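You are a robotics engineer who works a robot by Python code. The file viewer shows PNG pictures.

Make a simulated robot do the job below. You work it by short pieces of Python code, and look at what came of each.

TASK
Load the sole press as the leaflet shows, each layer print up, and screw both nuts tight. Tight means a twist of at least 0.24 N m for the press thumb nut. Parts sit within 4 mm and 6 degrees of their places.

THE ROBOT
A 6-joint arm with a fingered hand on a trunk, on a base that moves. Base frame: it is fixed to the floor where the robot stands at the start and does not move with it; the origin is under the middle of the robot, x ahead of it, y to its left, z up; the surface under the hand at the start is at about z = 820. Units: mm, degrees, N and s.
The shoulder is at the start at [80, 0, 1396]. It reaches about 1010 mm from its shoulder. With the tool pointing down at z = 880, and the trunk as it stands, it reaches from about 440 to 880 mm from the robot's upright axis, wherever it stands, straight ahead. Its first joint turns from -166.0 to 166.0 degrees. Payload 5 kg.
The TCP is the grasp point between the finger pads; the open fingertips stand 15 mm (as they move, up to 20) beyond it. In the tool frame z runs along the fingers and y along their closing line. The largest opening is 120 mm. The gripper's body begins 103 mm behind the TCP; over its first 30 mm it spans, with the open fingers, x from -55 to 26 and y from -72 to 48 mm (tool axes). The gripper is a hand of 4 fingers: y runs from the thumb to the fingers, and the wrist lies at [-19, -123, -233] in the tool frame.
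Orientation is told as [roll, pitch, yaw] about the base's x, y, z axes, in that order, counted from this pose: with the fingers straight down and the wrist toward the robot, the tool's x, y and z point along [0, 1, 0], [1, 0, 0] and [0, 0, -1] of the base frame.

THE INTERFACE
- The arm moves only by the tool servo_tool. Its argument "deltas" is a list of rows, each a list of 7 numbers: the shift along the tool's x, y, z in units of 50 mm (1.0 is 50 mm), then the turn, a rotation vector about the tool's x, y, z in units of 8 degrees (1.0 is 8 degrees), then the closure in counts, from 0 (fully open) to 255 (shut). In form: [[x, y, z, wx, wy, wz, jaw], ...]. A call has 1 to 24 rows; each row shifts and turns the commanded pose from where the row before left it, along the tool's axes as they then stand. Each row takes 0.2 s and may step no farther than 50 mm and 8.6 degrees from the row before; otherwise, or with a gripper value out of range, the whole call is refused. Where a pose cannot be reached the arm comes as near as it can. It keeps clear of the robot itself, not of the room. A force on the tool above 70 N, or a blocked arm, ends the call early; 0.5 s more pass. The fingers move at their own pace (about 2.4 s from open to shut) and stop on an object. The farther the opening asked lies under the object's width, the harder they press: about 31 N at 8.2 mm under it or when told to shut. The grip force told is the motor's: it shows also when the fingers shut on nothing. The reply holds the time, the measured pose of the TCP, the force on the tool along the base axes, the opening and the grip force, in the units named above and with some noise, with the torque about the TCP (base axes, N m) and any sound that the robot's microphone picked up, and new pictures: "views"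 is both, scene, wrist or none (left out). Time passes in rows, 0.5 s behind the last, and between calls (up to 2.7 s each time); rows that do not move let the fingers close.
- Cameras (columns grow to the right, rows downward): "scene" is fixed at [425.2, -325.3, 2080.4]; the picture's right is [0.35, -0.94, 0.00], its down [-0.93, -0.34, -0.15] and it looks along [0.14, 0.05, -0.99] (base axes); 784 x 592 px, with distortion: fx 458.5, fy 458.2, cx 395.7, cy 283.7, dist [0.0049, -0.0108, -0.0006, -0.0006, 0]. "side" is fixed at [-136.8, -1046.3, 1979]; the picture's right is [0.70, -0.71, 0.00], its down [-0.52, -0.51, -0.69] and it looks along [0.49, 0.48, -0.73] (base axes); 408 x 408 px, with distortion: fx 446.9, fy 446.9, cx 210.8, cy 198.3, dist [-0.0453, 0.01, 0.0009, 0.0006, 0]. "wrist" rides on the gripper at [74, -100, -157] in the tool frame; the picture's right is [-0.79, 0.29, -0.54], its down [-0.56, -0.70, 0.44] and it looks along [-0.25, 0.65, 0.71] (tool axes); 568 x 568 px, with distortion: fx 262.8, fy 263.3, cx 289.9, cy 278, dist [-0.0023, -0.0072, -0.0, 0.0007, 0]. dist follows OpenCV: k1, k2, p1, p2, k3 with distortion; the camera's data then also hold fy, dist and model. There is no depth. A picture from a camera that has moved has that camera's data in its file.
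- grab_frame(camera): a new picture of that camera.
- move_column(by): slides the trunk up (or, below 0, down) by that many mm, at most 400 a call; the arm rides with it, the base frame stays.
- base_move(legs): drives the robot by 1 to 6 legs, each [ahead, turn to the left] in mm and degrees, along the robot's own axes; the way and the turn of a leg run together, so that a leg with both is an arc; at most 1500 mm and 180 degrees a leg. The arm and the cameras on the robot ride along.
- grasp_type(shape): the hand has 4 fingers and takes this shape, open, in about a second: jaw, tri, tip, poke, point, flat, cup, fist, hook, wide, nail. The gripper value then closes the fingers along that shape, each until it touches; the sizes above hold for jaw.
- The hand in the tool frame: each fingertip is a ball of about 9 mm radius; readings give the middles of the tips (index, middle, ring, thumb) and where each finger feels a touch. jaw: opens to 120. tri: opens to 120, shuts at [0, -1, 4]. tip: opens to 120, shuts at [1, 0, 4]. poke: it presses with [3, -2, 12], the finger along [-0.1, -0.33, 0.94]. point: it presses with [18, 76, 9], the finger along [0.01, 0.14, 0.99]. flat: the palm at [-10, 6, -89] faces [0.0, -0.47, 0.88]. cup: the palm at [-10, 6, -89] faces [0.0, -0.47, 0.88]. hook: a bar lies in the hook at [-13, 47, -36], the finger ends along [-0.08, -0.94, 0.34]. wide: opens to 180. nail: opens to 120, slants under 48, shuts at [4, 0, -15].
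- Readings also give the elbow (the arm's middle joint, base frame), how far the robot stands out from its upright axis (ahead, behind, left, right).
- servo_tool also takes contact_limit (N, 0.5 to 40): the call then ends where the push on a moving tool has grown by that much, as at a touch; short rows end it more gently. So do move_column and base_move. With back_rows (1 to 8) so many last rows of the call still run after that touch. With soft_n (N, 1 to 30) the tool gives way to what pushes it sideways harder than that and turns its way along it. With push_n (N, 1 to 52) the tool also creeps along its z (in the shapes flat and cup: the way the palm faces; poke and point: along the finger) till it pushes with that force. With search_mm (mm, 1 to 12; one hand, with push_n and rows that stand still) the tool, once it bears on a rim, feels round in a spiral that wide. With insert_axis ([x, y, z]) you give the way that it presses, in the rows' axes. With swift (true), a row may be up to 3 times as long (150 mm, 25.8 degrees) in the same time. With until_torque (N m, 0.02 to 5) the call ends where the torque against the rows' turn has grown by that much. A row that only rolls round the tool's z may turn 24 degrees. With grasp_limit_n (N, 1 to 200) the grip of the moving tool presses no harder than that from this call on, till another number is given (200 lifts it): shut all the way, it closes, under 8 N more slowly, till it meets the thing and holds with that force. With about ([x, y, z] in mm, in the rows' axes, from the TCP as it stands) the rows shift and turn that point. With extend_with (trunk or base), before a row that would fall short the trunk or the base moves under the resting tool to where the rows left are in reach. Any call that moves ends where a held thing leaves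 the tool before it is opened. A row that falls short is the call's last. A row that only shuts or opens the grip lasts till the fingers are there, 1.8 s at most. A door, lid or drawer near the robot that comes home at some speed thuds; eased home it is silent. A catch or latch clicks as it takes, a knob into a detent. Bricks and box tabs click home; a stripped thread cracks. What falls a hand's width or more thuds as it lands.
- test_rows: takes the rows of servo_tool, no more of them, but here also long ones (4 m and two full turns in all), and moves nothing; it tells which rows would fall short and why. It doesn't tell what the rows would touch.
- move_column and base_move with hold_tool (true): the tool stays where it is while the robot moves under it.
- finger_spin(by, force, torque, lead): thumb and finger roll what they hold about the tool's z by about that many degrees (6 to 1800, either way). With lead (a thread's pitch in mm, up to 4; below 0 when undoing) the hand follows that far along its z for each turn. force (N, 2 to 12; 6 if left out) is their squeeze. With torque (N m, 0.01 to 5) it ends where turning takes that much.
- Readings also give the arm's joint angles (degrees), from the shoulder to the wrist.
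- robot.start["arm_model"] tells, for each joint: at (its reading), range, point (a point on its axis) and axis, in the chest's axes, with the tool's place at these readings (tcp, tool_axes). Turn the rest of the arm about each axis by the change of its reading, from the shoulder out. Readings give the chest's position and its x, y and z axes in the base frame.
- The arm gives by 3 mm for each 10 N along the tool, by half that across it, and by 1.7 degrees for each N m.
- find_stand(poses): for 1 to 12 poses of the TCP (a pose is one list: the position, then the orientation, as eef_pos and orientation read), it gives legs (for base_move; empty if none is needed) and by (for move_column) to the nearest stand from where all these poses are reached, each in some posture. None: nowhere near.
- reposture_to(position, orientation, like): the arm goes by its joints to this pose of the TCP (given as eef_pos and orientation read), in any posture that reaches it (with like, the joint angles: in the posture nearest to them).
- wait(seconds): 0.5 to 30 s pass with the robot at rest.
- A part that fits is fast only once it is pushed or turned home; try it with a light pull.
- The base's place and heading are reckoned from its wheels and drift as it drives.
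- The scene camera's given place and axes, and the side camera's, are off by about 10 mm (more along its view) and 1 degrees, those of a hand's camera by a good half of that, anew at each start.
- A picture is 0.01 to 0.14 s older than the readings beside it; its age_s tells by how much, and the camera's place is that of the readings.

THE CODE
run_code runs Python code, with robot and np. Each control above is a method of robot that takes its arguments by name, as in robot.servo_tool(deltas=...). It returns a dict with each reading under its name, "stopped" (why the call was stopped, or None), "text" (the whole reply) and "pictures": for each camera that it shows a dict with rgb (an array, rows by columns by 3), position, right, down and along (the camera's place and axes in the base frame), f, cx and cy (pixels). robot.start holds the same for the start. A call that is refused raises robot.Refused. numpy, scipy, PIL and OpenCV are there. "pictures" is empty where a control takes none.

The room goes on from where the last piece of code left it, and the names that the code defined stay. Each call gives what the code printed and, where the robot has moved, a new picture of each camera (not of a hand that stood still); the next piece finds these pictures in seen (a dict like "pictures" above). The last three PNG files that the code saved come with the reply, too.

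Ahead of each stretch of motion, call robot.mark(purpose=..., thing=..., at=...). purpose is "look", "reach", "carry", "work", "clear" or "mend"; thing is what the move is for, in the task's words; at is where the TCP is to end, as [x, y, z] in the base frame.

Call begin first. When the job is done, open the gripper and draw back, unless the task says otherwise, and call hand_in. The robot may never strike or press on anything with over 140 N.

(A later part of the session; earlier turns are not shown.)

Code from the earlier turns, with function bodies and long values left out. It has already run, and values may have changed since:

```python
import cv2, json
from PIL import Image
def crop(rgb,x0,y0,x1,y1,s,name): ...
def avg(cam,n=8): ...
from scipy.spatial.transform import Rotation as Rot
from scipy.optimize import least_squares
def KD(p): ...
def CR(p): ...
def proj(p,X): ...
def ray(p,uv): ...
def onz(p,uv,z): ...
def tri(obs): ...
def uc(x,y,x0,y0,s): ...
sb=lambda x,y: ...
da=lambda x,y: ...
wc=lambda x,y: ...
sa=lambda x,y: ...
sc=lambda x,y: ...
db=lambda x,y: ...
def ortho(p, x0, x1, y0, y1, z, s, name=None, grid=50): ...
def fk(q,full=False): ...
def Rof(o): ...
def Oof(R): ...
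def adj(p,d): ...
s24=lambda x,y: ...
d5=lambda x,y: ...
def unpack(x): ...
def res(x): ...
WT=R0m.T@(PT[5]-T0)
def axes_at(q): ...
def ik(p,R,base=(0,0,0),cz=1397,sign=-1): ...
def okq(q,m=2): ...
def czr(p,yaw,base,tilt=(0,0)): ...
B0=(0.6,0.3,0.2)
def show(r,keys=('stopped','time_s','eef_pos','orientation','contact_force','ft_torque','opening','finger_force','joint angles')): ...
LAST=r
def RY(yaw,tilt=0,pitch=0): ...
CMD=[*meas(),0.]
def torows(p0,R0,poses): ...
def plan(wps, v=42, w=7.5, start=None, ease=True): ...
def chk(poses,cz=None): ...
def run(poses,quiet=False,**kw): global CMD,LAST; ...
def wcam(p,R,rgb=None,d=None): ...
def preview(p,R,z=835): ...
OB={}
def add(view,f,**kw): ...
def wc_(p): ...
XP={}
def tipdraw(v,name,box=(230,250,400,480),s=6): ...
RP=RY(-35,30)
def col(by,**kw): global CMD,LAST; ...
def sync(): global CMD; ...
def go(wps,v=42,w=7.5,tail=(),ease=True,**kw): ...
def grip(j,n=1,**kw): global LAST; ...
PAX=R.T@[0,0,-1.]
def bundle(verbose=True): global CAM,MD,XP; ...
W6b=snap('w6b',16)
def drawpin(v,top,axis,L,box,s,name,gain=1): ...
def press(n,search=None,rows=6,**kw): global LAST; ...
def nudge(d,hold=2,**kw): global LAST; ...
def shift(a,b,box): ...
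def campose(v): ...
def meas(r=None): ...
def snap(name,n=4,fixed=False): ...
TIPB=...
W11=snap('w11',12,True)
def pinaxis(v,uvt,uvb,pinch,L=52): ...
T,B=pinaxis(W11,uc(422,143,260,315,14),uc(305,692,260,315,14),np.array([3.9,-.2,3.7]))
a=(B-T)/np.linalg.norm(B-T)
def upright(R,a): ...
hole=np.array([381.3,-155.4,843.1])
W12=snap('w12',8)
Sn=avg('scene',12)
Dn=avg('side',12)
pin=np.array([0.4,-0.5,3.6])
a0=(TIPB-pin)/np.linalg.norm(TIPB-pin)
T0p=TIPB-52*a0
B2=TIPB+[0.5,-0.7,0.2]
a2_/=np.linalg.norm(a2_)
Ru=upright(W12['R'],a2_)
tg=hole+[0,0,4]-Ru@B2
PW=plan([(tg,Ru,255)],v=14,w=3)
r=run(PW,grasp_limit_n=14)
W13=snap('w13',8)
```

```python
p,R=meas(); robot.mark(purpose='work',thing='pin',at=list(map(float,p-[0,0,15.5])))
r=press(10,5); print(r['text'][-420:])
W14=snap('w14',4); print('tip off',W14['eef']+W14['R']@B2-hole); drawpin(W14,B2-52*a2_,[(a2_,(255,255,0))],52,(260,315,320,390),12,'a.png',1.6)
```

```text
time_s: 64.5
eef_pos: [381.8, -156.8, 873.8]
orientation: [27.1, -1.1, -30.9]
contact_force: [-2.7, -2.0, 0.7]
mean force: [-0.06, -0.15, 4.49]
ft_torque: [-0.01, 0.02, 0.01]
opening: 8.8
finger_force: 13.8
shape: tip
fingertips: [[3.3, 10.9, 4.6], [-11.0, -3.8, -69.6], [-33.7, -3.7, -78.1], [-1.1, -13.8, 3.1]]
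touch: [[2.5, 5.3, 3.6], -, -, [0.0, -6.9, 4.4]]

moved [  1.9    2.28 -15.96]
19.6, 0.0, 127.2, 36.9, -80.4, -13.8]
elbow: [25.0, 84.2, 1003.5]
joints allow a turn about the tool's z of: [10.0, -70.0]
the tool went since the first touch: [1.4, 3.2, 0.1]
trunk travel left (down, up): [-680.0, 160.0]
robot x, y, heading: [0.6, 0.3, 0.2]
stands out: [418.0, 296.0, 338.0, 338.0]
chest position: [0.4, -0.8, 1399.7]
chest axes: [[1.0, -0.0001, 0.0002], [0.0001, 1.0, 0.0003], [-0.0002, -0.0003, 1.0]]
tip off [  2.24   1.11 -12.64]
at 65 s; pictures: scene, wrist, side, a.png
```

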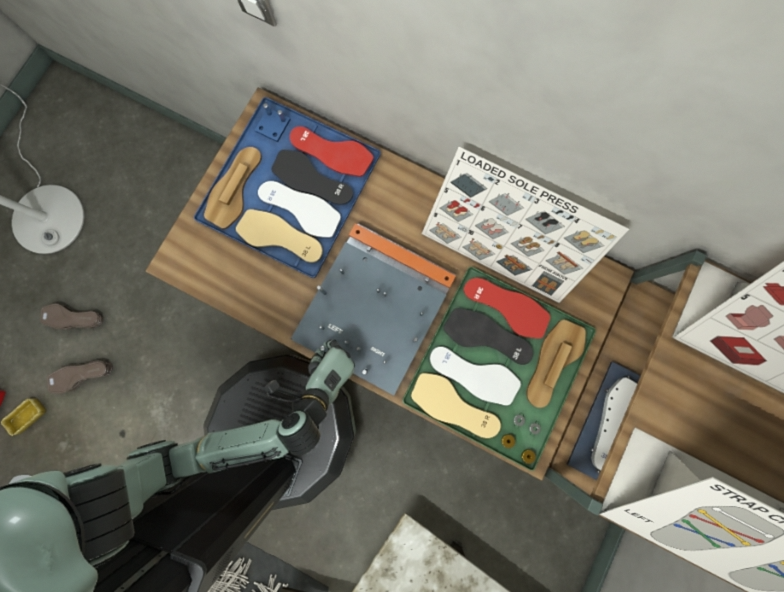

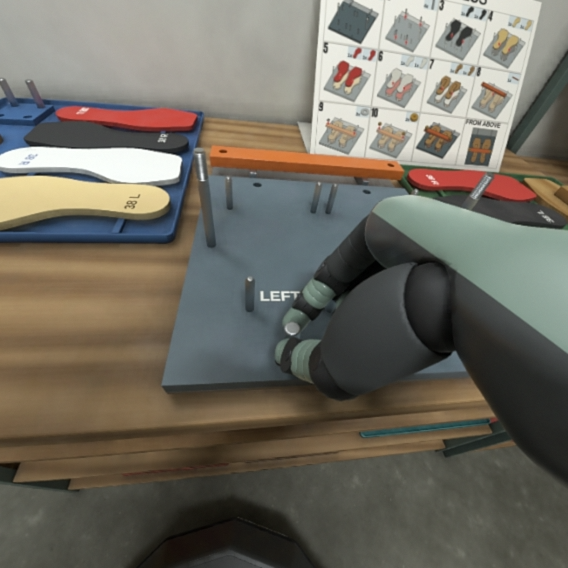

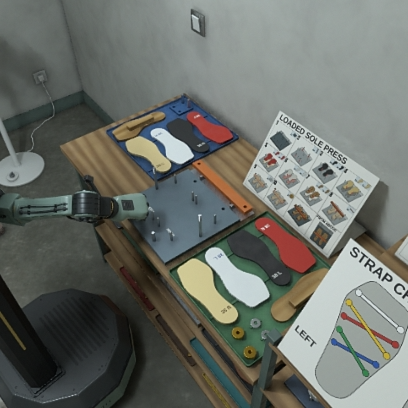

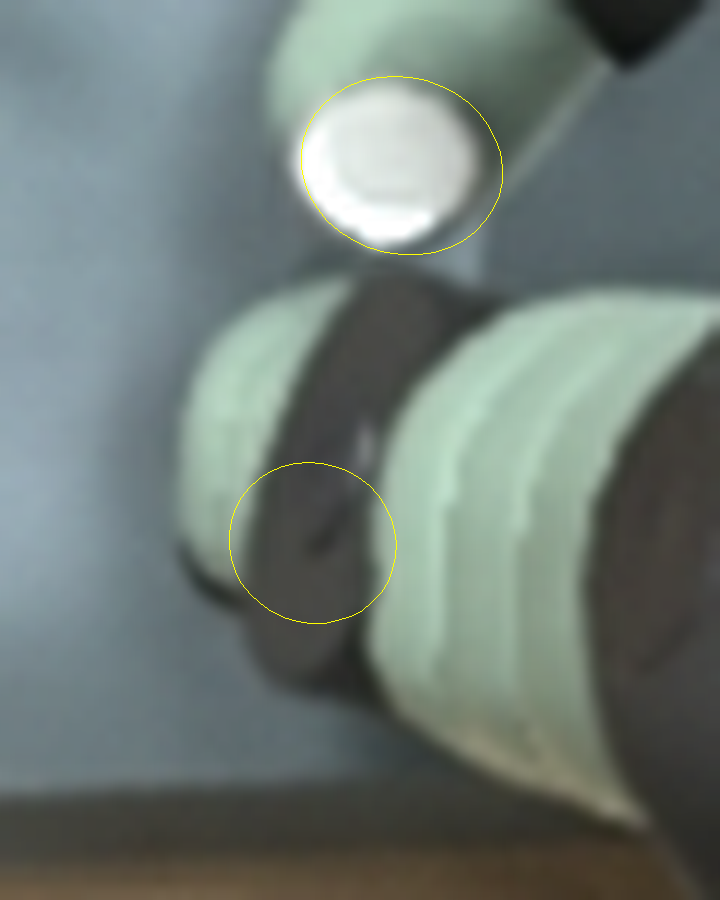

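```python
def circ(c,X,r,box,s,im,colr,n=48):
    a=np.linspace(0,6.283,n); Xs=np.asarray(X)+r*np.c_[np.cos(a),np.sin(a),0*a]
    cv2.polylines(im,[np.round((proj(c,Xs)-box[:2]+.5)*s-.5).astype(np.int32)],True,colr,1)
out=[]
for v,X,box in ((W6b,None,(275,370,298,393)),(W6b,1,(149,388,172,411))):
    c=wc_(v); X=onz(c,OB['hRH' if X is None else 'hLH']['w6'],843.1)
    im=np.array(crop(np.clip(v['rgb']*1.8,0,255).astype(np.uint8),*box,28,'t.png'))
    for d,colr in ((0,(255,255,0)),(12,(255,0,0)),(16,(0,255,0))): circ(c,X-[0,0,d],6.3,box,28,im,colr)
    out.append(im)
Image.fromarray(np.hstack(out)).save('a.png')
import os; os.remove('t.png')
```

```text
at 65 s; pictures: a.png
```

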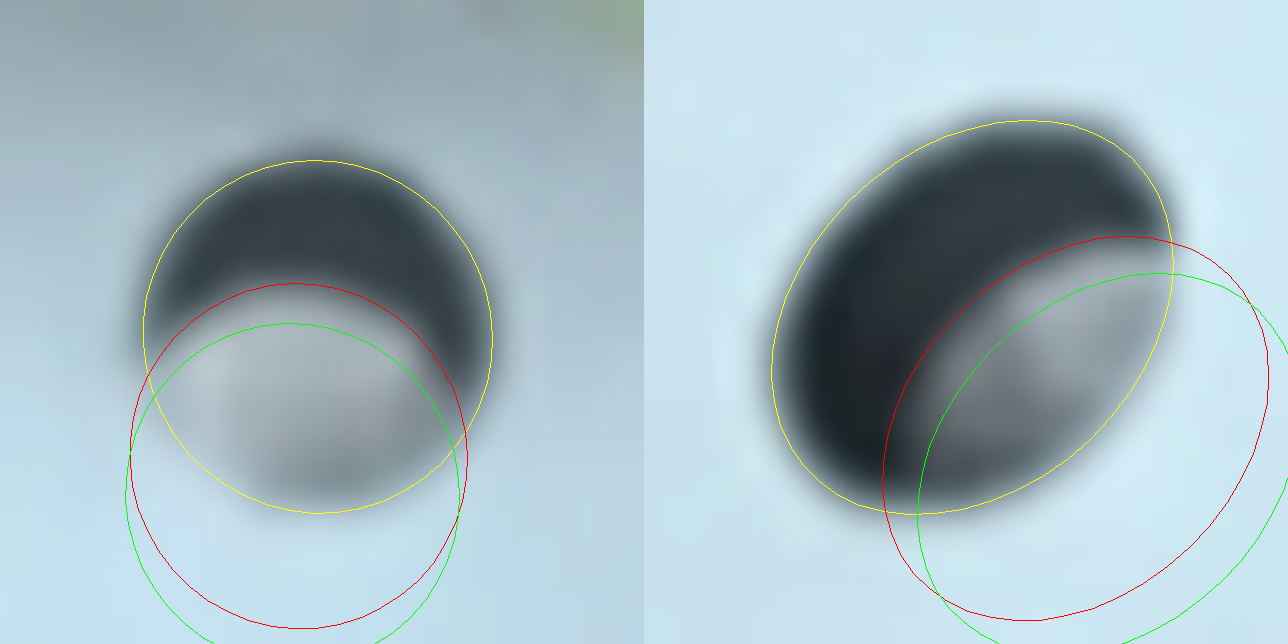

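```python
p,R=meas(); robot.mark(purpose='clear',thing='pin',at=list(map(float,p+[0,0,45])))
r=grip(200)
RP2=RY(-36,30); pin2=np.r_[XP['pin2'][:2]+[.3,.2],879.7]
g2=pin2-[0,0,10]-RP2@np.array([1.0,-0.3,3.8])
sync(); p0=CMD[0].copy()
PW=plan([(p0+[0,0,45],R,200),([440,-110,1010],RP,198),([560,-30,1045],RP,198),([820,120,1085],RP2,198),(g2+[0,0,25+190],RP2,198)]); chk(PW)
robot.mark(purpose='reach',thing='pin',at=list(map(float,g2)))
r=run(PW)
if not r['stopped']: r=col(-190)
W15=snap('w15',4); tipdraw(W15,'a.png',(200,260,360,430),7)
```

```text
stopped=None | time_s=66.2 | eef_pos=[382.4, -155.9, 872.3] | orientation=[27.2, -1.1, -30.9] | contact_force=[-0.4, -0.2, 0.0] | ft_torque=[-0.02, 0.04, 0.03] | opening=26.7 | finger_force=0.0 | joint angles=[56.4, -19.7, 0.0, 127.1, 37.0, -80.3, -13.8] | cz 1399.8
  tips [[1.0, 21.9, 5.5], [-10.6, -3.8, -57.0], [-33.4, -8.5, -65.8], [-0.1, -23.2, 2.4]] {}
20 rows; q min [-12. -19.   0.  46. -12. -95. -12.] max [ 57.  59.   0. 145.  37. -61.  60.]
stopped=None | time_s=71.4 | eef_pos=[950.2, 186.5, 1086.1] | orientation=[30.1, 0.1, -35.8] | contact_force=[-0.8, 0.4, 0.2] | ft_torque=[0.04, 0.01, 0.03] | opening=27.0 | finger_force=0.1 | joint angles=[-12.2, 59.5, 0.0, 45.6, -11.9, -60.2, 60.0] | cz 1399.8
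  err [ 0.47 -1.17 -2.19] [ 0.11 -0.11  0.22]
stopped=None | time_s=74.5 | eef_pos=[950.7, 186.6, 897.2] | orientation=[30.2, 0.0, -35.8] | contact_force=[0.4, -0.9, 0.6] | ft_torque=[-0.02, 0.02, -0.01] | opening=27.0 | finger_force=0.0 | joint angles=[-12.2, 59.6, 0.0, 45.4, -11.9, -60.1, 60.0] | cz 1210.6
  err [ 1.61 -1.6  -0.91]
at 75 s; pictures: scene, wrist, side, a.png
```

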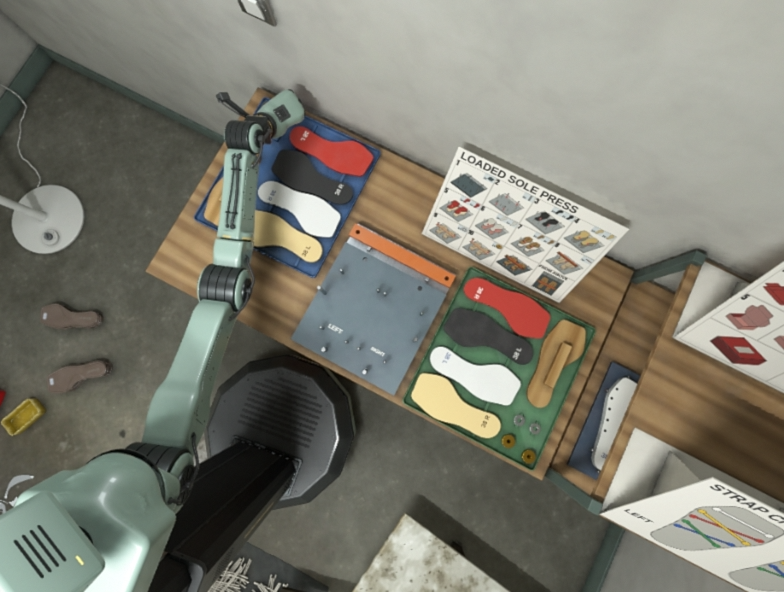

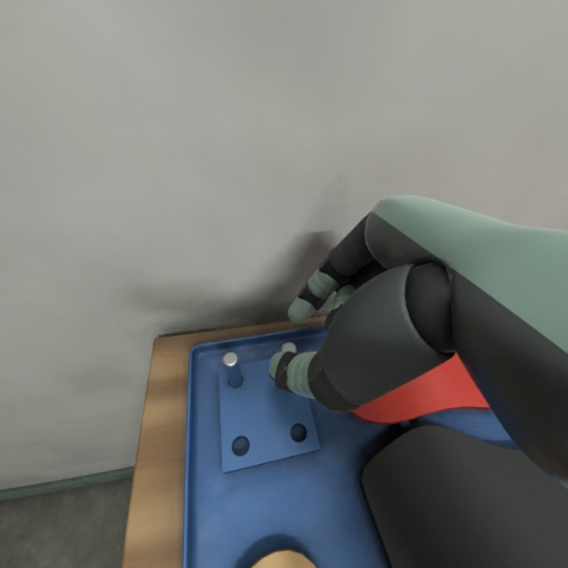

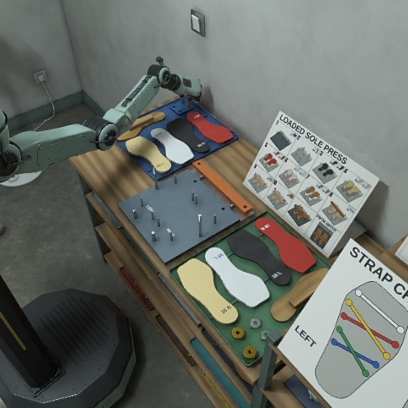

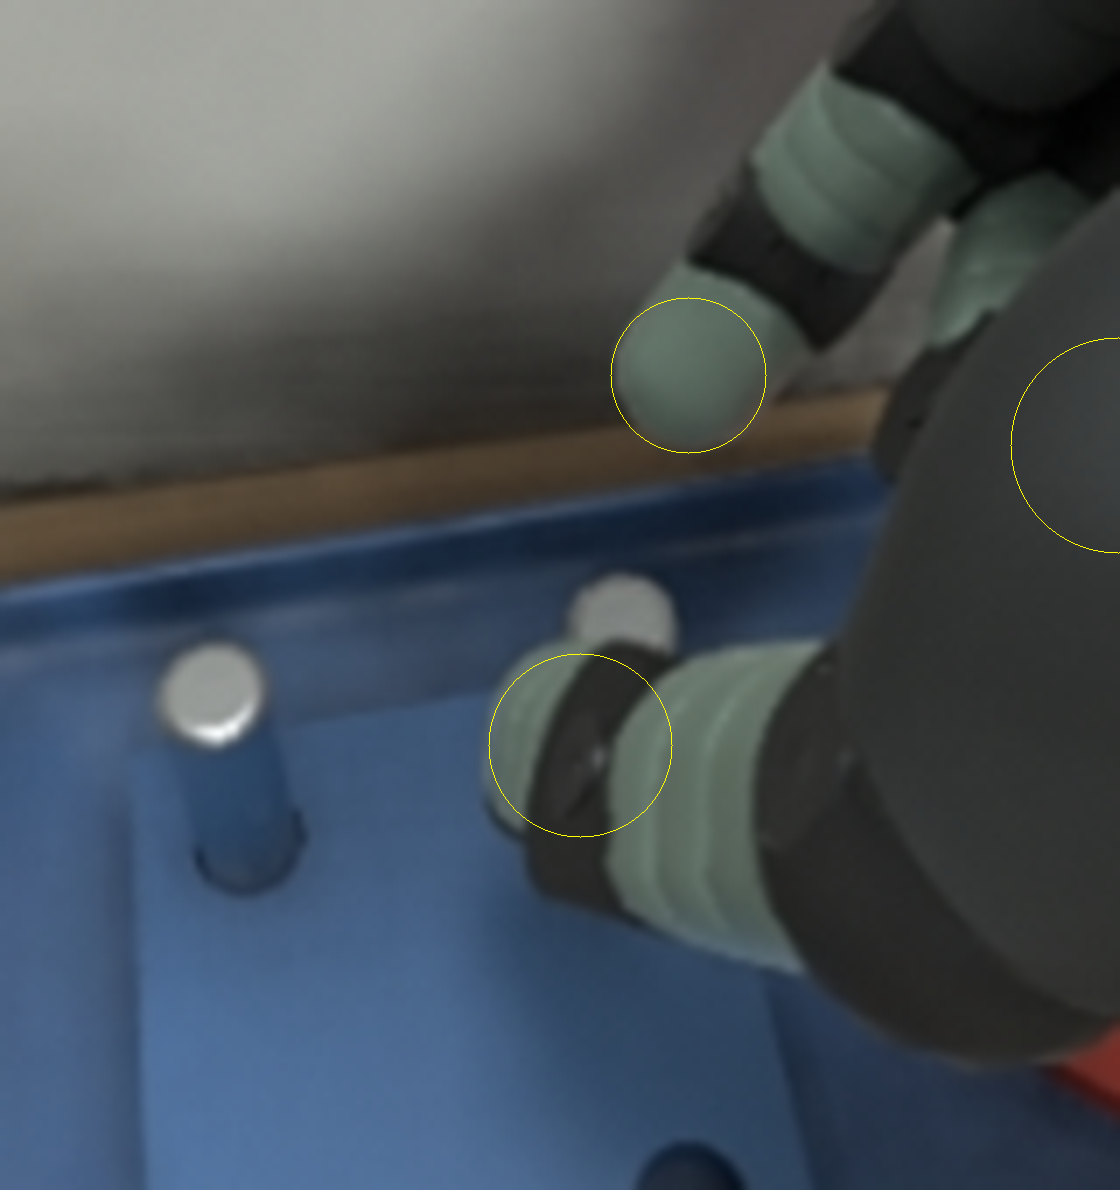

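```python
UU=np.array([np.cos(np.radians(-7.6)),np.sin(np.radians(-7.6)),0]); VV=np.array([-UU[1],UU[0],0])
def seg(a,b,n): return np.linspace(np.array(a,float),np.array(b,float),n)
def obstacles():
    O={}
    for k in ('studL','studR'): O[k]=(seg(np.r_[XP[k][:2],843],XP[k],12),6)
    O['pins']=(np.vstack([seg(np.r_[XP[k][:2],843],np.r_[XP[k][:2],884],5) for k in ('gLo','gLi','gRi','gRo','gHLo','gHLi','gHRi','gHRo','hLH','hRH')]),5)
    O['leaf']=(np.vstack([seg(XP['leafBL']+t*(XP['leafTL']-XP['leafBL']),XP['leafBR']+t*(XP['leafTR']-XP['leafBR']),30) for t in np.linspace(0,1,20)]),3)
    O['table']=(np.array([UU*u+VV*v+[0,0,835] for u in np.arange(356,980,20) for v in np.arange(-760,440,20)]),0)
    O['wall']=(np.array([UU*979+VV*v+[0,0,z] for z in np.arange(830,1400,15) for v in np.arange(-100,500,15)]),0)
    O.update(MORE); return O
MORE={}
def dseg(X,a,b):
    t=np.clip((X-a)@(b-a)/max((b-a)@(b-a),1e-9),0,1); return np.linalg.norm(X-a-t[:,None]*(b-a),axis=1).min()
def clear(poses,cz=None,lim=45):
    cz=cz or LAST['chest position'][2]; O=obstacles(); best={}
    for i,(p,R,j) in enumerate(poses):
        q=ik(p,R,B0,cz); f=lambda *v:p+R@np.array(v,float)
        caps={'wrist':(f(*WT),f(-19,-60,-150),48),'palm':(f(-35,-20,-128),f(-35,25,-125),27),'palm2':(f(3,-45,-125),f(3,25,-125),27),'cam':(f(74,-100,-157),f(74,-100,-165),24),'wj':(f(*WT),f(*WT),68)}
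        if q is not None:
            pts=fk(q,True)[2]+[B0[0],B0[1],cz]; caps['upper']=(pts[1],pts[3],58); caps['fore']=(pts[3],pts[5],55)
        for cn,(a,b,r) in caps.items():
            for on,(X,ro) in O.items():
                d=dseg(X,a,b)-r-ro
                if d<best.get((cn,on),(1e9,))[0]: best[cn,on]=(round(d),i)
    print('clearance',{k:v for k,v in best.items() if v[0]<lim})
c=wc_(W15); m=onz(c,uc(624,619,200,260,7),879.7); m1=onz(c,uc(212,691,200,260,7),879.7); print(m,pin2,m1,XP['pin1'])
pin2=(pin2+m)/2; g2=pin2-[0,0,10]-RP2@np.array([1.0,-0.3,3.8])
RT=RY(-12,30); TIPB=RP2.T@(pin2-[0,0,52]-g2); tg=XP['hRT']+[0,0,36]-RT@TIPB
PW=plan([(g2+[0,0,32],RP2,255),([860,100,960],RP2,255),([700,-180,975],RY(-20,30),255),(tg+[8,14,25],RT,255),(tg,RT,255)],start=[g2,RP2,255]); chk(PW); clear(PW+[(tg-[0,0,48],RT,255)])
r=go([(g2,RP2,200)],v=18)
if not r['stopped'] and np.linalg.norm(r['contact_force'])<3:
    r=grip(255); PG=meas(); WG=snap('g2',6); print('axis in tool',PG[1].T@(pin2-[0,0,10]-PG[0]))
    TIPB=PG[1].T@(pin2-[0,0,52]-PG[0]); drawpin(WG,TIPB-52*PAX,[(PAX,(255,255,0))],52,(260,315,320,390),12,'a.png',1.6)
```

```text
[950.44 190.16 879.7 ] [950.93 190.19 879.7 ] [955.48 234.68 879.7 ] [955.81 234.46 879.77]
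18 rows; q min [ -12.   39.    0.   46.  -12. -106.   -6.] max [ 49.  59.   0. 104.  45. -61.  60.]
clearance {('wrist', 'studR'): (39, 18), ('palm2', 'wall'): (43, 0), ('upper', 'pins'): (-1, 11), ('upper', 'table'): (26, 10), ('fore', 'studL'): (38, 8), ('fore', 'pins'): (1, 11), ('fore', 'table'): (29, 10)}
stopped=None | time_s=75.9 | eef_pos=[947.3, 188.4, 874.0] | orientation=[30.1, 0.0, -35.8] | contact_force=[-0.1, -0.1, 0.2] | ft_torque=[-0.03, -0.01, -0.02] | opening=27.0 | finger_force=0.0 | joint angles=[-12.4, 58.2, 0.0, 44.2, -12.5, -57.7, 60.9] | cz 1210.5
  err [-1.35  0.38  0.24] [0.14 0.05 0.13]
stopped=None | time_s=77.2 | eef_pos=[947.3, 189.2, 872.6] | orientation=[30.1, 0.1, -35.8] | contact_force=[-1.0, -1.4, 0.7] | ft_torque=[0.03, 0.02, -0.01] | opening=7.5 | finger_force=13.8 | joint angles=[-12.4, 58.3, 0.0, 44.1, -12.4, -57.7, 60.9] | cz 1210.5
  tips [[2.7, 11.7, 4.9], [-11.0, -4.7, -58.6], [-33.2, -7.5, -68.0], [0.1, -13.4, 2.6]] {'touch': [[2.3, 5.2, 5.3], None, None, [0.9, -5.7, 3.4]]}
axis in tool [1.46 0.89 3.8 ]
at 77 s; pictures: scene, wrist, side, a.png
```

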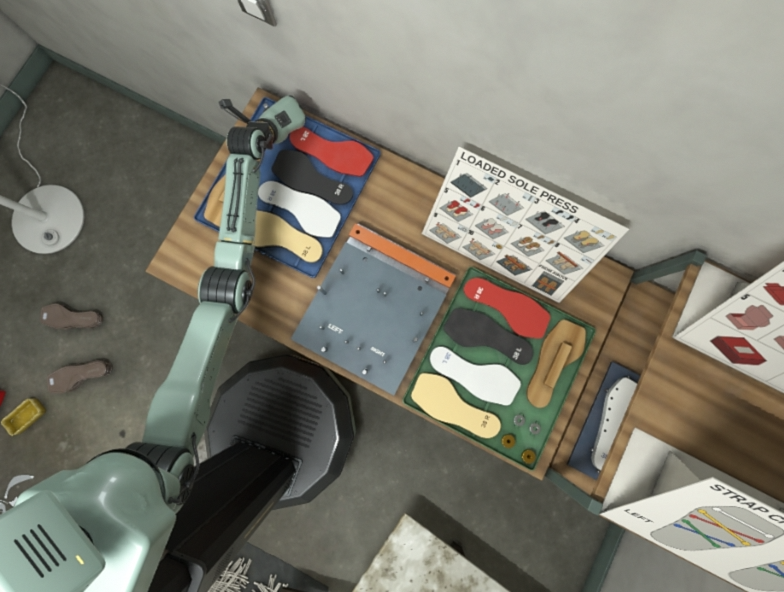

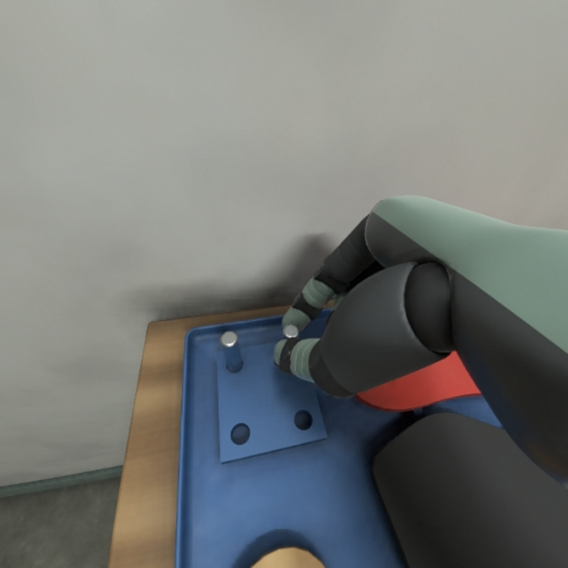

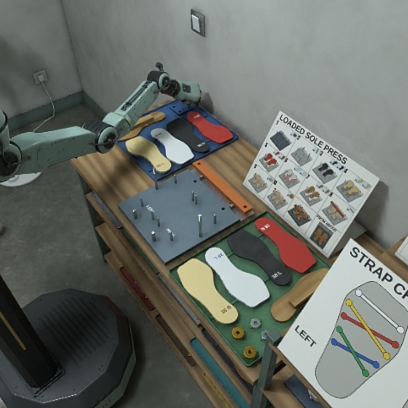

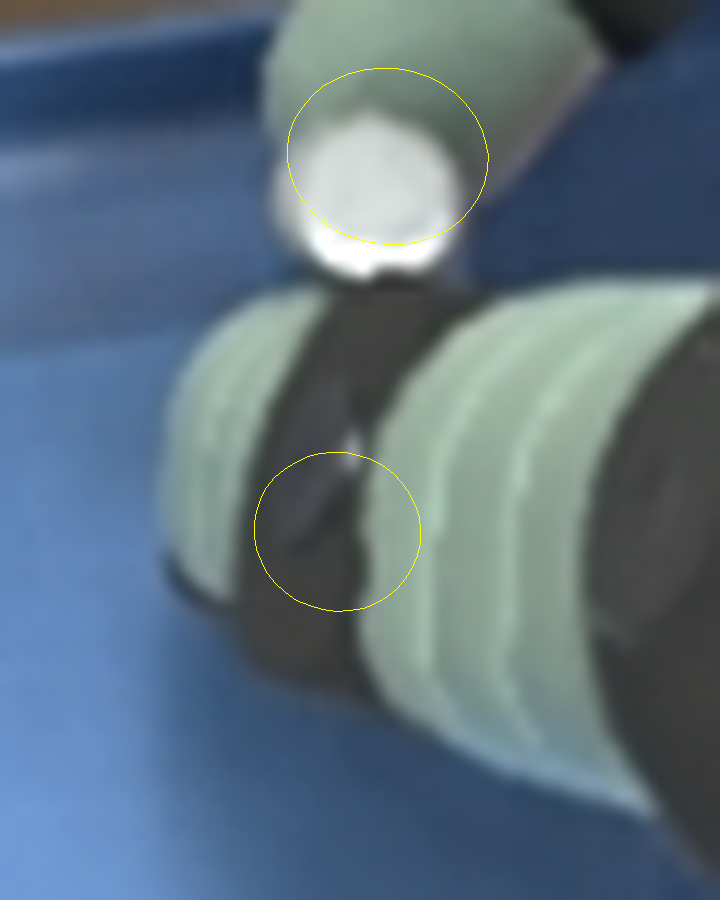

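```python
def topaxis(v,uvt,B,L=52):
    c=wc_(v); o=v['R'].T@(c['position']-v['eef']); d=v['R'].T@ray(c,uvt)
    s=least_squares(lambda t:np.linalg.norm(o+t[0]*d-B)-L,[185]); T=o+s.x[0]*d; return (B-T)/L
ap=topaxis(WG,uc(370,194,260,315,12),TIPB); print(ap,PAX)
RT=upright(RY(-12,30),ap); tg=XP['hRT']+[0,0,36]-RT@TIPB
robot.mark(purpose='carry',thing='pin',at=list(map(float,tg-[0,0,48])))
r=col(75); sync()
PW=plan([([850,80,965],RP2,255),([700,-180,975],RY(-20,30),255),(tg+[8,14,22],RT,255),(tg,RT,255)]); chk(PW); clear(PW+[(tg-[0,0,48],RT,255)])
```

```text
[-0.5   0.06  0.86] [-0.5   0.    0.87]
stopped=None | time_s=78.6 | eef_pos=[948.7, 188.8, 947.9] | orientation=[30.1, 0.1, -35.8] | contact_force=[-0.2, 0.8, -1.1] | ft_torque=[0.03, 0.02, -0.01] | opening=6.7 | finger_force=14.4 | joint angles=[-12.4, 58.1, 0.0, 44.1, -12.5, -57.5, 61.0] | cz 1287.1
  err [-0.75  0.77  0.34]
17 rows; q min [ -11.   32.    0.   53.  -11. -100.  -11.] max [ 48.  54.   0. 101.  42. -62.  59.]
clearance {}
at 79 s; pictures: scene, wrist, side
```

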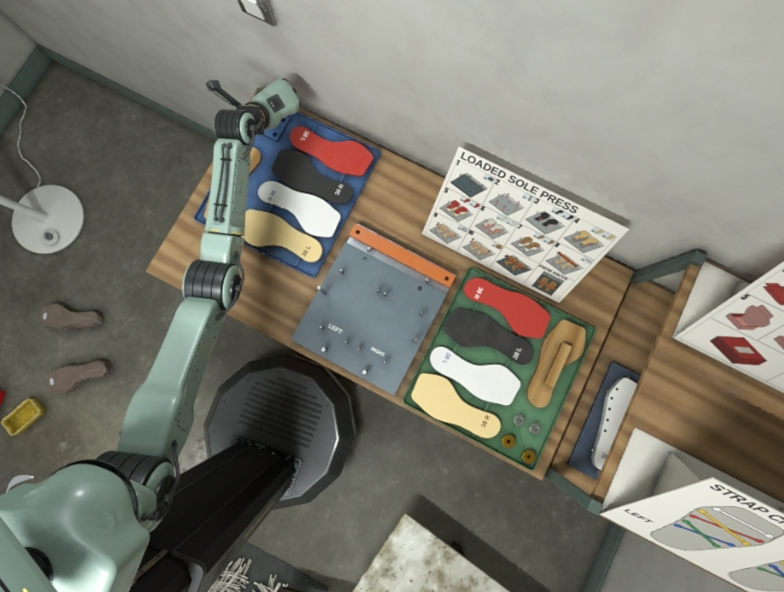

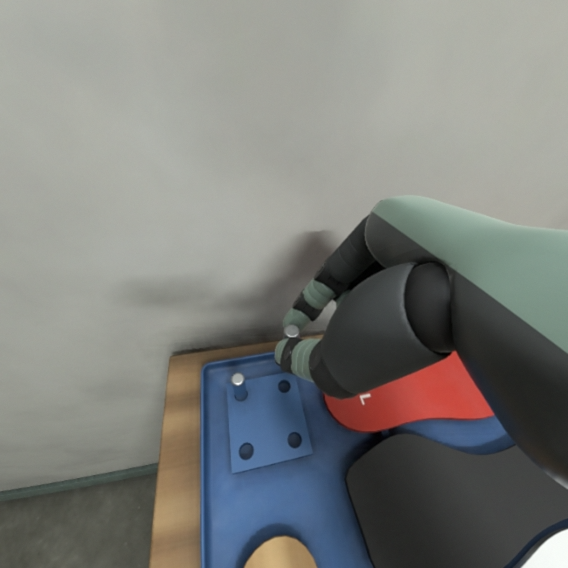

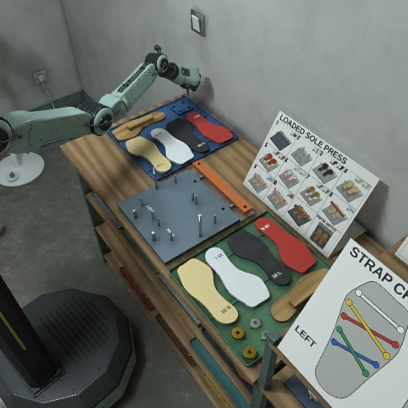

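```python
r=run(PW); print(r['fingertips'],r['touch'])
W16=snap('w16',8); drawpin(W16,TIPB-52*ap,[(ap,(255,255,0))],52,(260,315,320,395),12,'a.png',1.6)
```

```text
stopped=None | time_s=82.4 | eef_pos=[617.1, -340.8, 925.6] | orientation=[30.3, 3.4, -12.4] | contact_force=[-0.2, 0.4, -0.9] | ft_torque=[0.0, 0.01, 0.0] | opening=8.1 | finger_force=14.0 | joint angles=[48.2, 38.4, 0.0, 80.7, 41.5, -99.3, -10.2] | cz 1287.1
  err [-3.05  0.92  2.31] [-0.1   0.2  -0.37]
[[1.5, 10.8, 4.9], [-11.2, -1.4, -69.8], [-33.4, -5.0, -78.7], [-0.1, -14.0, 2.8]] [[2.6, 4.2, 4.9], None, None, [1.0, -5.8, 2.8]]
at 82 s; pictures: scene, wrist, side, a.png
```

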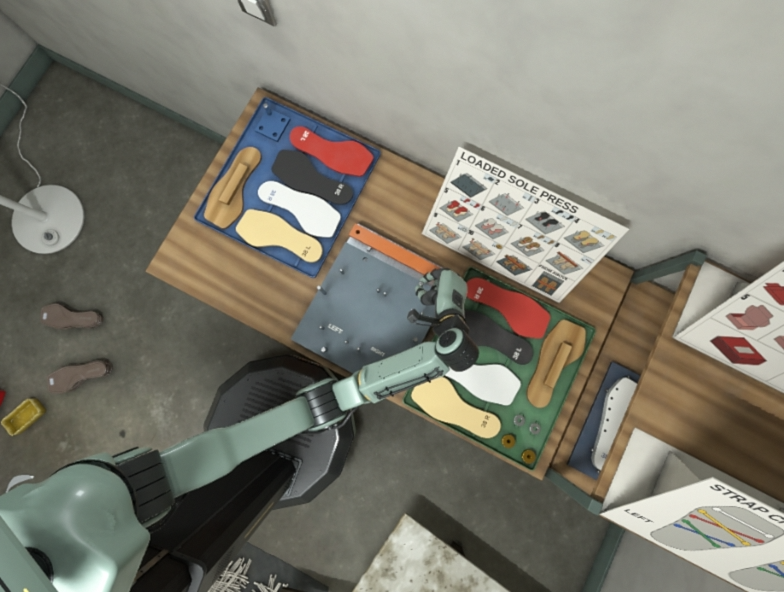

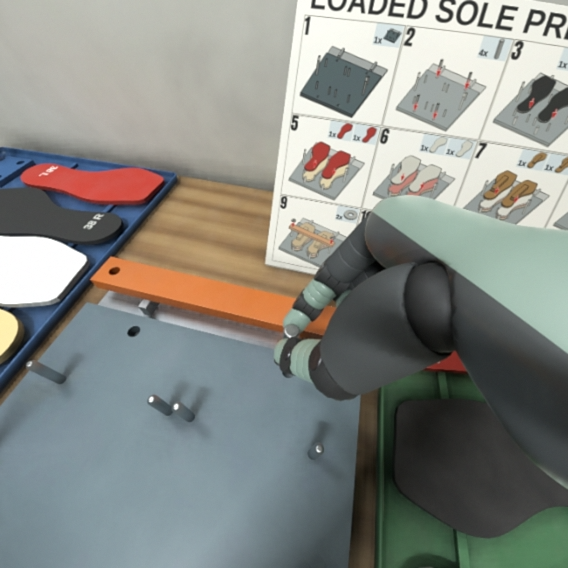

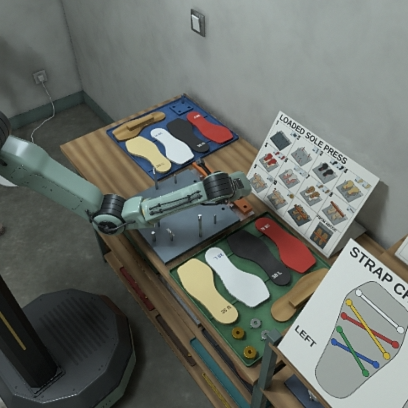

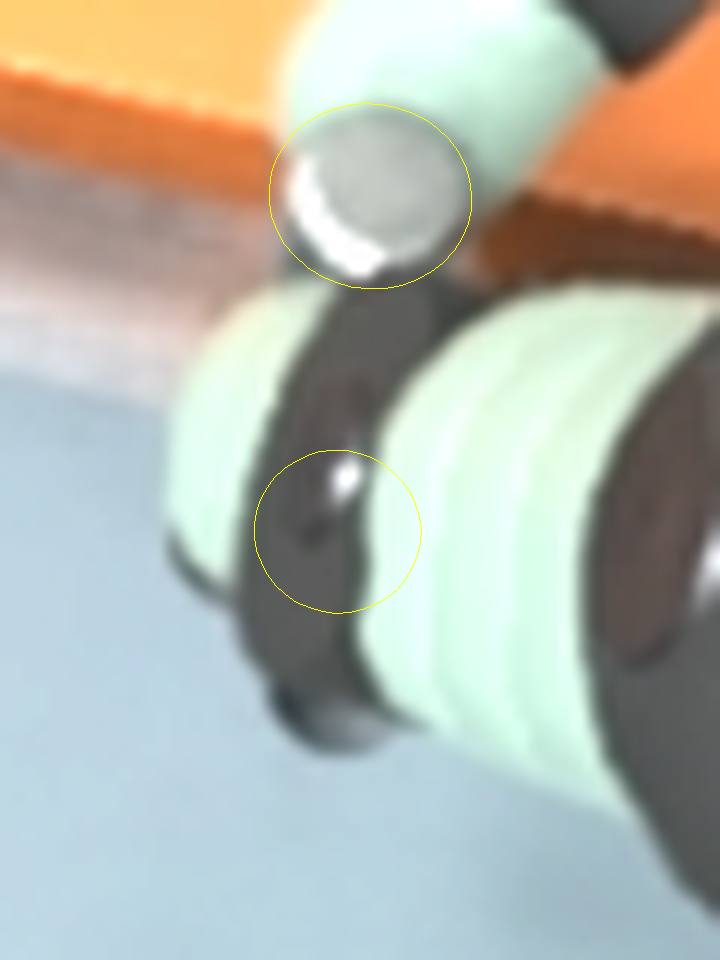

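```python
c=wc_(W16); m=onz(c,uc(340,685,260,315,12),843.1); print(m,XP['hRT'],onz(c,[134,331.5],843.1),XP['hLT'])
hole=(m+XP['hRT'])/2
def insert(hole,B,Rr):
    r=go([(hole+[0,0,5]-Rr@B,Rr,255)],v=16); p,R=meas(); off=p+R@B-hole; print('tip off',off)
    sync(); e=np.r_[off[:2],0]
    robot.mark(purpose='work',thing='pin',at=list(map(float,hole-[0,0,12]-Rr@B)))
    PW=[(p-e-[0,0,1.5],R,255)]+[(p-e-[0,0,1.5+3*i],R,255) for i in range(1,8)]
    r=run(PW,contact_limit=6); p,R=meas(); print('tip off',p+R@B-hole,r['touch']); return r
r=insert(hole,TIPB,RT)
W17=snap('w17',4); drawpin(W17,TIPB-52*ap,[(ap,(255,255,0))],52,(260,315,320,395),12,'a.png',1.4)
```

```text
[ 617.41 -336.92  843.1 ] [ 618.65 -336.24  843.07] [ 643.05 -171.53  843.1 ] [ 644.   -170.1   843.18]
stopped=None | time_s=83.5 | eef_pos=[618.9, -340.5, 891.6] | orientation=[30.5, 3.2, -11.8] | contact_force=[-0.2, 0.6, -0.9] | ft_torque=[0.01, 0.02, 0.02] | opening=8.1 | finger_force=13.7 | joint angles=[48.3, 37.0, 0.0, 77.0, 41.6, -95.7, -14.1] | cz 1288.4
  err [ 0.3 -1.4 -0.7] [ 0.06 -0.12  0.17]
tip off [ 0.38 -1.35  4.3 ]
stopped=stopped in row 4: the force on the tool changed by as much as was asked; the commanded pose now lies on the row's line, as far along as the tool got | time_s=84.9 | eef_pos=[619.3, -338.8, 890.0] | orientation=[30.5, 3.0, -11.8] | contact_force=[0.0, -0.8, 0.9] | ft_torque=[0.02, -0.05, -0.01] | opening=8.4 | finger_force=14.3 | joint angles=[48.2, 36.9, 0.0, 76.8, 41.5, -95.3, -14.2] | cz 1288.4
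  err [ 0.11 -0.31 19.72] [-0.   -0.14  0.03]
tip off [ 0.21 -0.32  1.51] [[1.6, 5.1, 4.1], None, None, [1.5, -5.6, 3.2]]
at 85 s; pictures: scene, wrist, side, a.png
```

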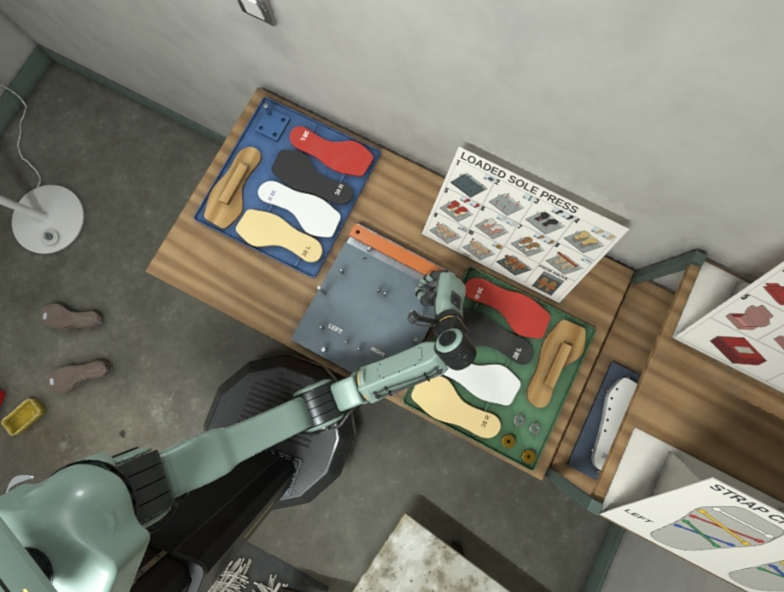

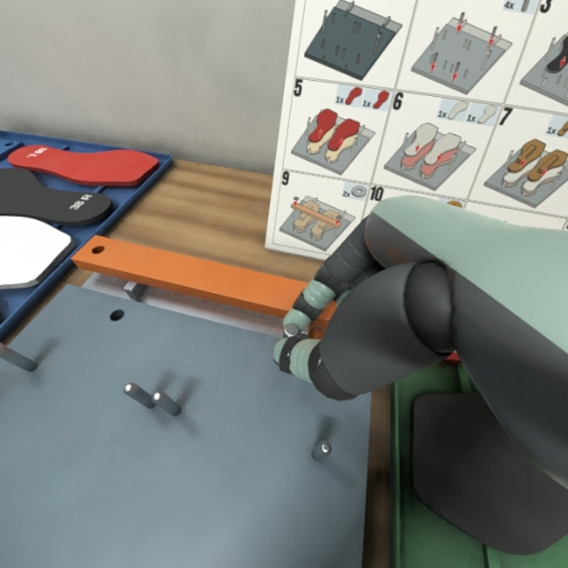

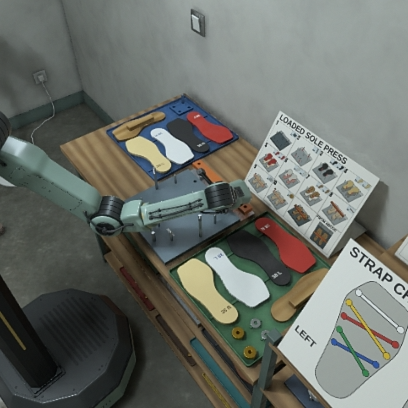

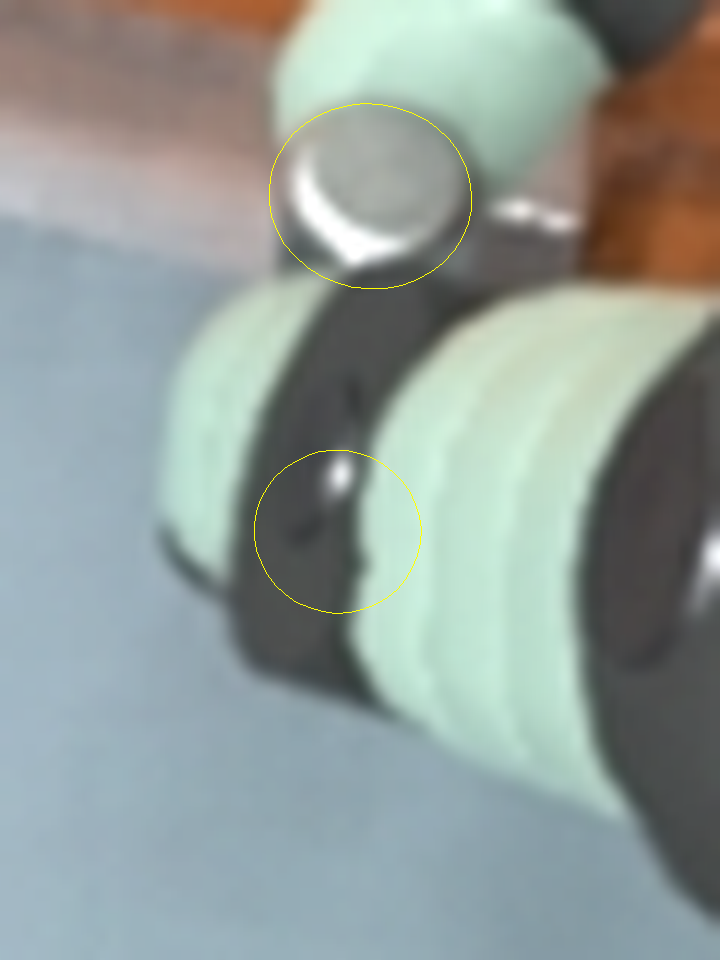

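```python
r=press(10,5); print(r['text'][-480:])
W18=snap('w18',4); print('tip off',W18['eef']+W18['R']@TIPB-hole); drawpin(W18,TIPB-52*ap,[(ap,(255,255,0))],52,(260,315,320,395),12,'a.png',1.4)
```

```text
time_s: 94.0
eef_pos: [621.4, -340.1, 876.0]
orientation: [30.1, 3.2, -11.7]
contact_force: [0.1, 0.4, 3.5]
mean force: [0.11, -0.56, 3.7]
ft_torque: [-0.05, 0.06, 0.01]
opening: 7.7
finger_force: 14.3
shape: tip
fingertips: [[2.1, 9.8, 5.0], [-11.2, -1.4, -69.8], [-33.4, -5.0, -78.7], [0.2, -14.5, 3.0]]
touch: [[1.7, 5.2, 4.0], -, -, [0.5, -6.9, 3.1]]

moved [  3.37   0.88 -13.12]
6, -200.4, 982.5]
joints allow a turn about the tool's z of: [80.0, -50.0]
the tool went since the first touch: [2.3, 0.4, -13.0]
trunk travel left (down, up): [-567.0, 273.0]
robot x, y, heading: [0.6, 0.3, 0.2]
stands out: [667.0, 296.0, 338.0, 511.0]
chest position: [0.3, -0.8, 1286.7]
chest axes: [[1.0, 0.0001, 0.0004], [-0.0001, 1.0, 0.0], [-0.0004, 0.0, 1.0]]
stopped in row 6: it sank and bears again, or is held from two sides; the commanded pose is now the measured one
tip off [  3.36   0.41 -11.61]
at 94 s; pictures: scene, wrist, side, a.png
```

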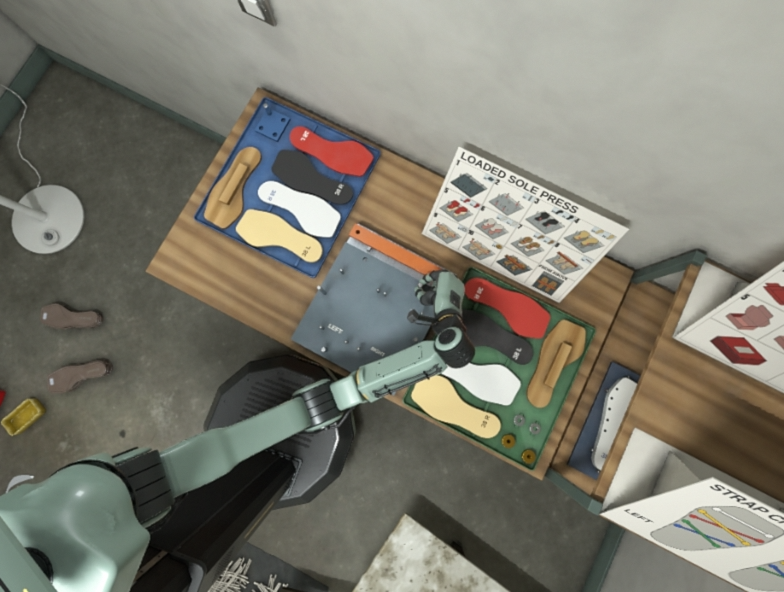

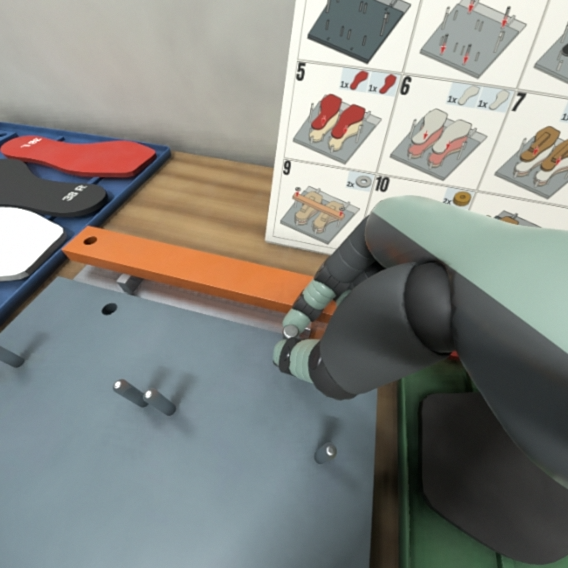

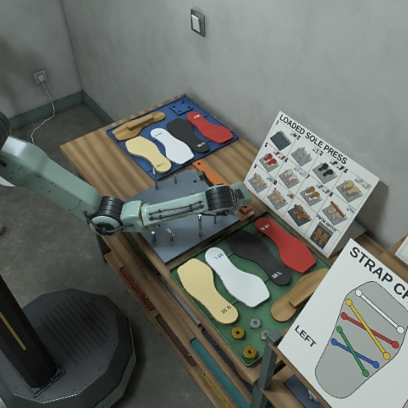

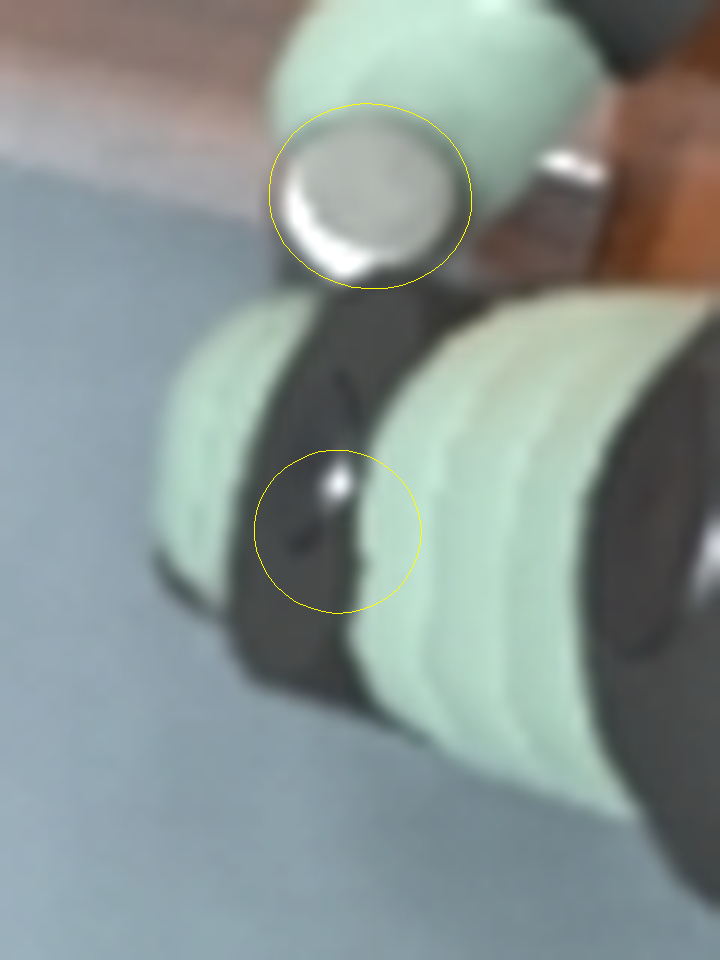

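```python
p,R=meas(); robot.mark(purpose='clear',thing='pin',at=list(map(float,p+[0,0,45])))
r=grip(200)
RP1=RY(-34,30); pin1=np.array([955.7,234.6,879.7])
g1=pin1-[0,0,10]-RP1@np.array([1.3,-0.6,3.8])
sync(); p0=CMD[0].copy()
PW=plan([(p0+[0,0,42],R,200),([680,-210,975],RY(-18,30),198),([860,110,985],RP1,198),(g1+[0,0,25+78],RP1,198)]); chk(PW); clear(PW); chk([(g1,RP1,0)],1209); clear([(g1,RP1,0)],1209)
robot.mark(purpose='reach',thing='pin',at=list(map(float,g1)))
r=run(PW)
if not r['stopped']: r=col(-78)
W19=snap('w19',4); tipdraw(W19,'a.png',(200,260,360,430),7)
```

```text
stopped=None | time_s=95.8 | eef_pos=[622.6, -337.7, 873.9] | orientation=[30.2, 3.3, -11.8] | contact_force=[0.1, 0.6, -0.2] | ft_torque=[0.0, -0.01, -0.03] | opening=25.7 | finger_force=0.1 | joint angles=[47.8, 36.4, 0.0, 75.4, 41.0, -93.8, -15.4] | cz 1287.3
  tips [[0.2, 22.1, 5.2], [-11.7, -4.0, -55.7], [-33.7, -8.4, -66.6], [0.3, -22.7, 2.9]] {}
19 rows; q min [-15.  32.   0.  37. -13. -99. -14.] max [ 48.  64.   0. 102.  41. -57.  62.]
clearance {('palm2', 'wall'): (41, 18)}
1 rows; q min [-15.  63.   0.  34. -14. -53.  63.] max [-15.  63.   0.  34. -14. -53.  63.]
clearance {('palm2', 'wall'): (41, 0)}
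stopped=None | time_s=100.2 | eef_pos=[954.4, 233.9, 973.6] | orientation=[30.1, 0.0, -34.0] | contact_force=[-0.1, 0.0, -0.1] | ft_torque=[-0.01, 0.03, 0.04] | opening=27.5 | finger_force=0.0 | joint angles=[-15.3, 63.7, 0.0, 36.9, -13.5, -56.1, 62.5] | cz 1287.3
  err [ 0.14  1.28 -0.3 ] [ 0.06 -0.11  0.06]
stopped=None | time_s=101.9 | eef_pos=[955.5, 233.0, 898.1] | orientation=[30.1, 0.0, -34.0] | contact_force=[-0.1, 0.1, -0.7] | ft_torque=[0.03, 0.01, -0.02] | opening=27.5 | finger_force=0.0 | joint angles=[-15.3, 64.0, 0.0, 36.1, -13.6, -55.6, 62.7] | cz 1211.5
  err [0.22 1.24 0.7 ]
at 102 s; pictures: scene, wrist, side, a.png
```

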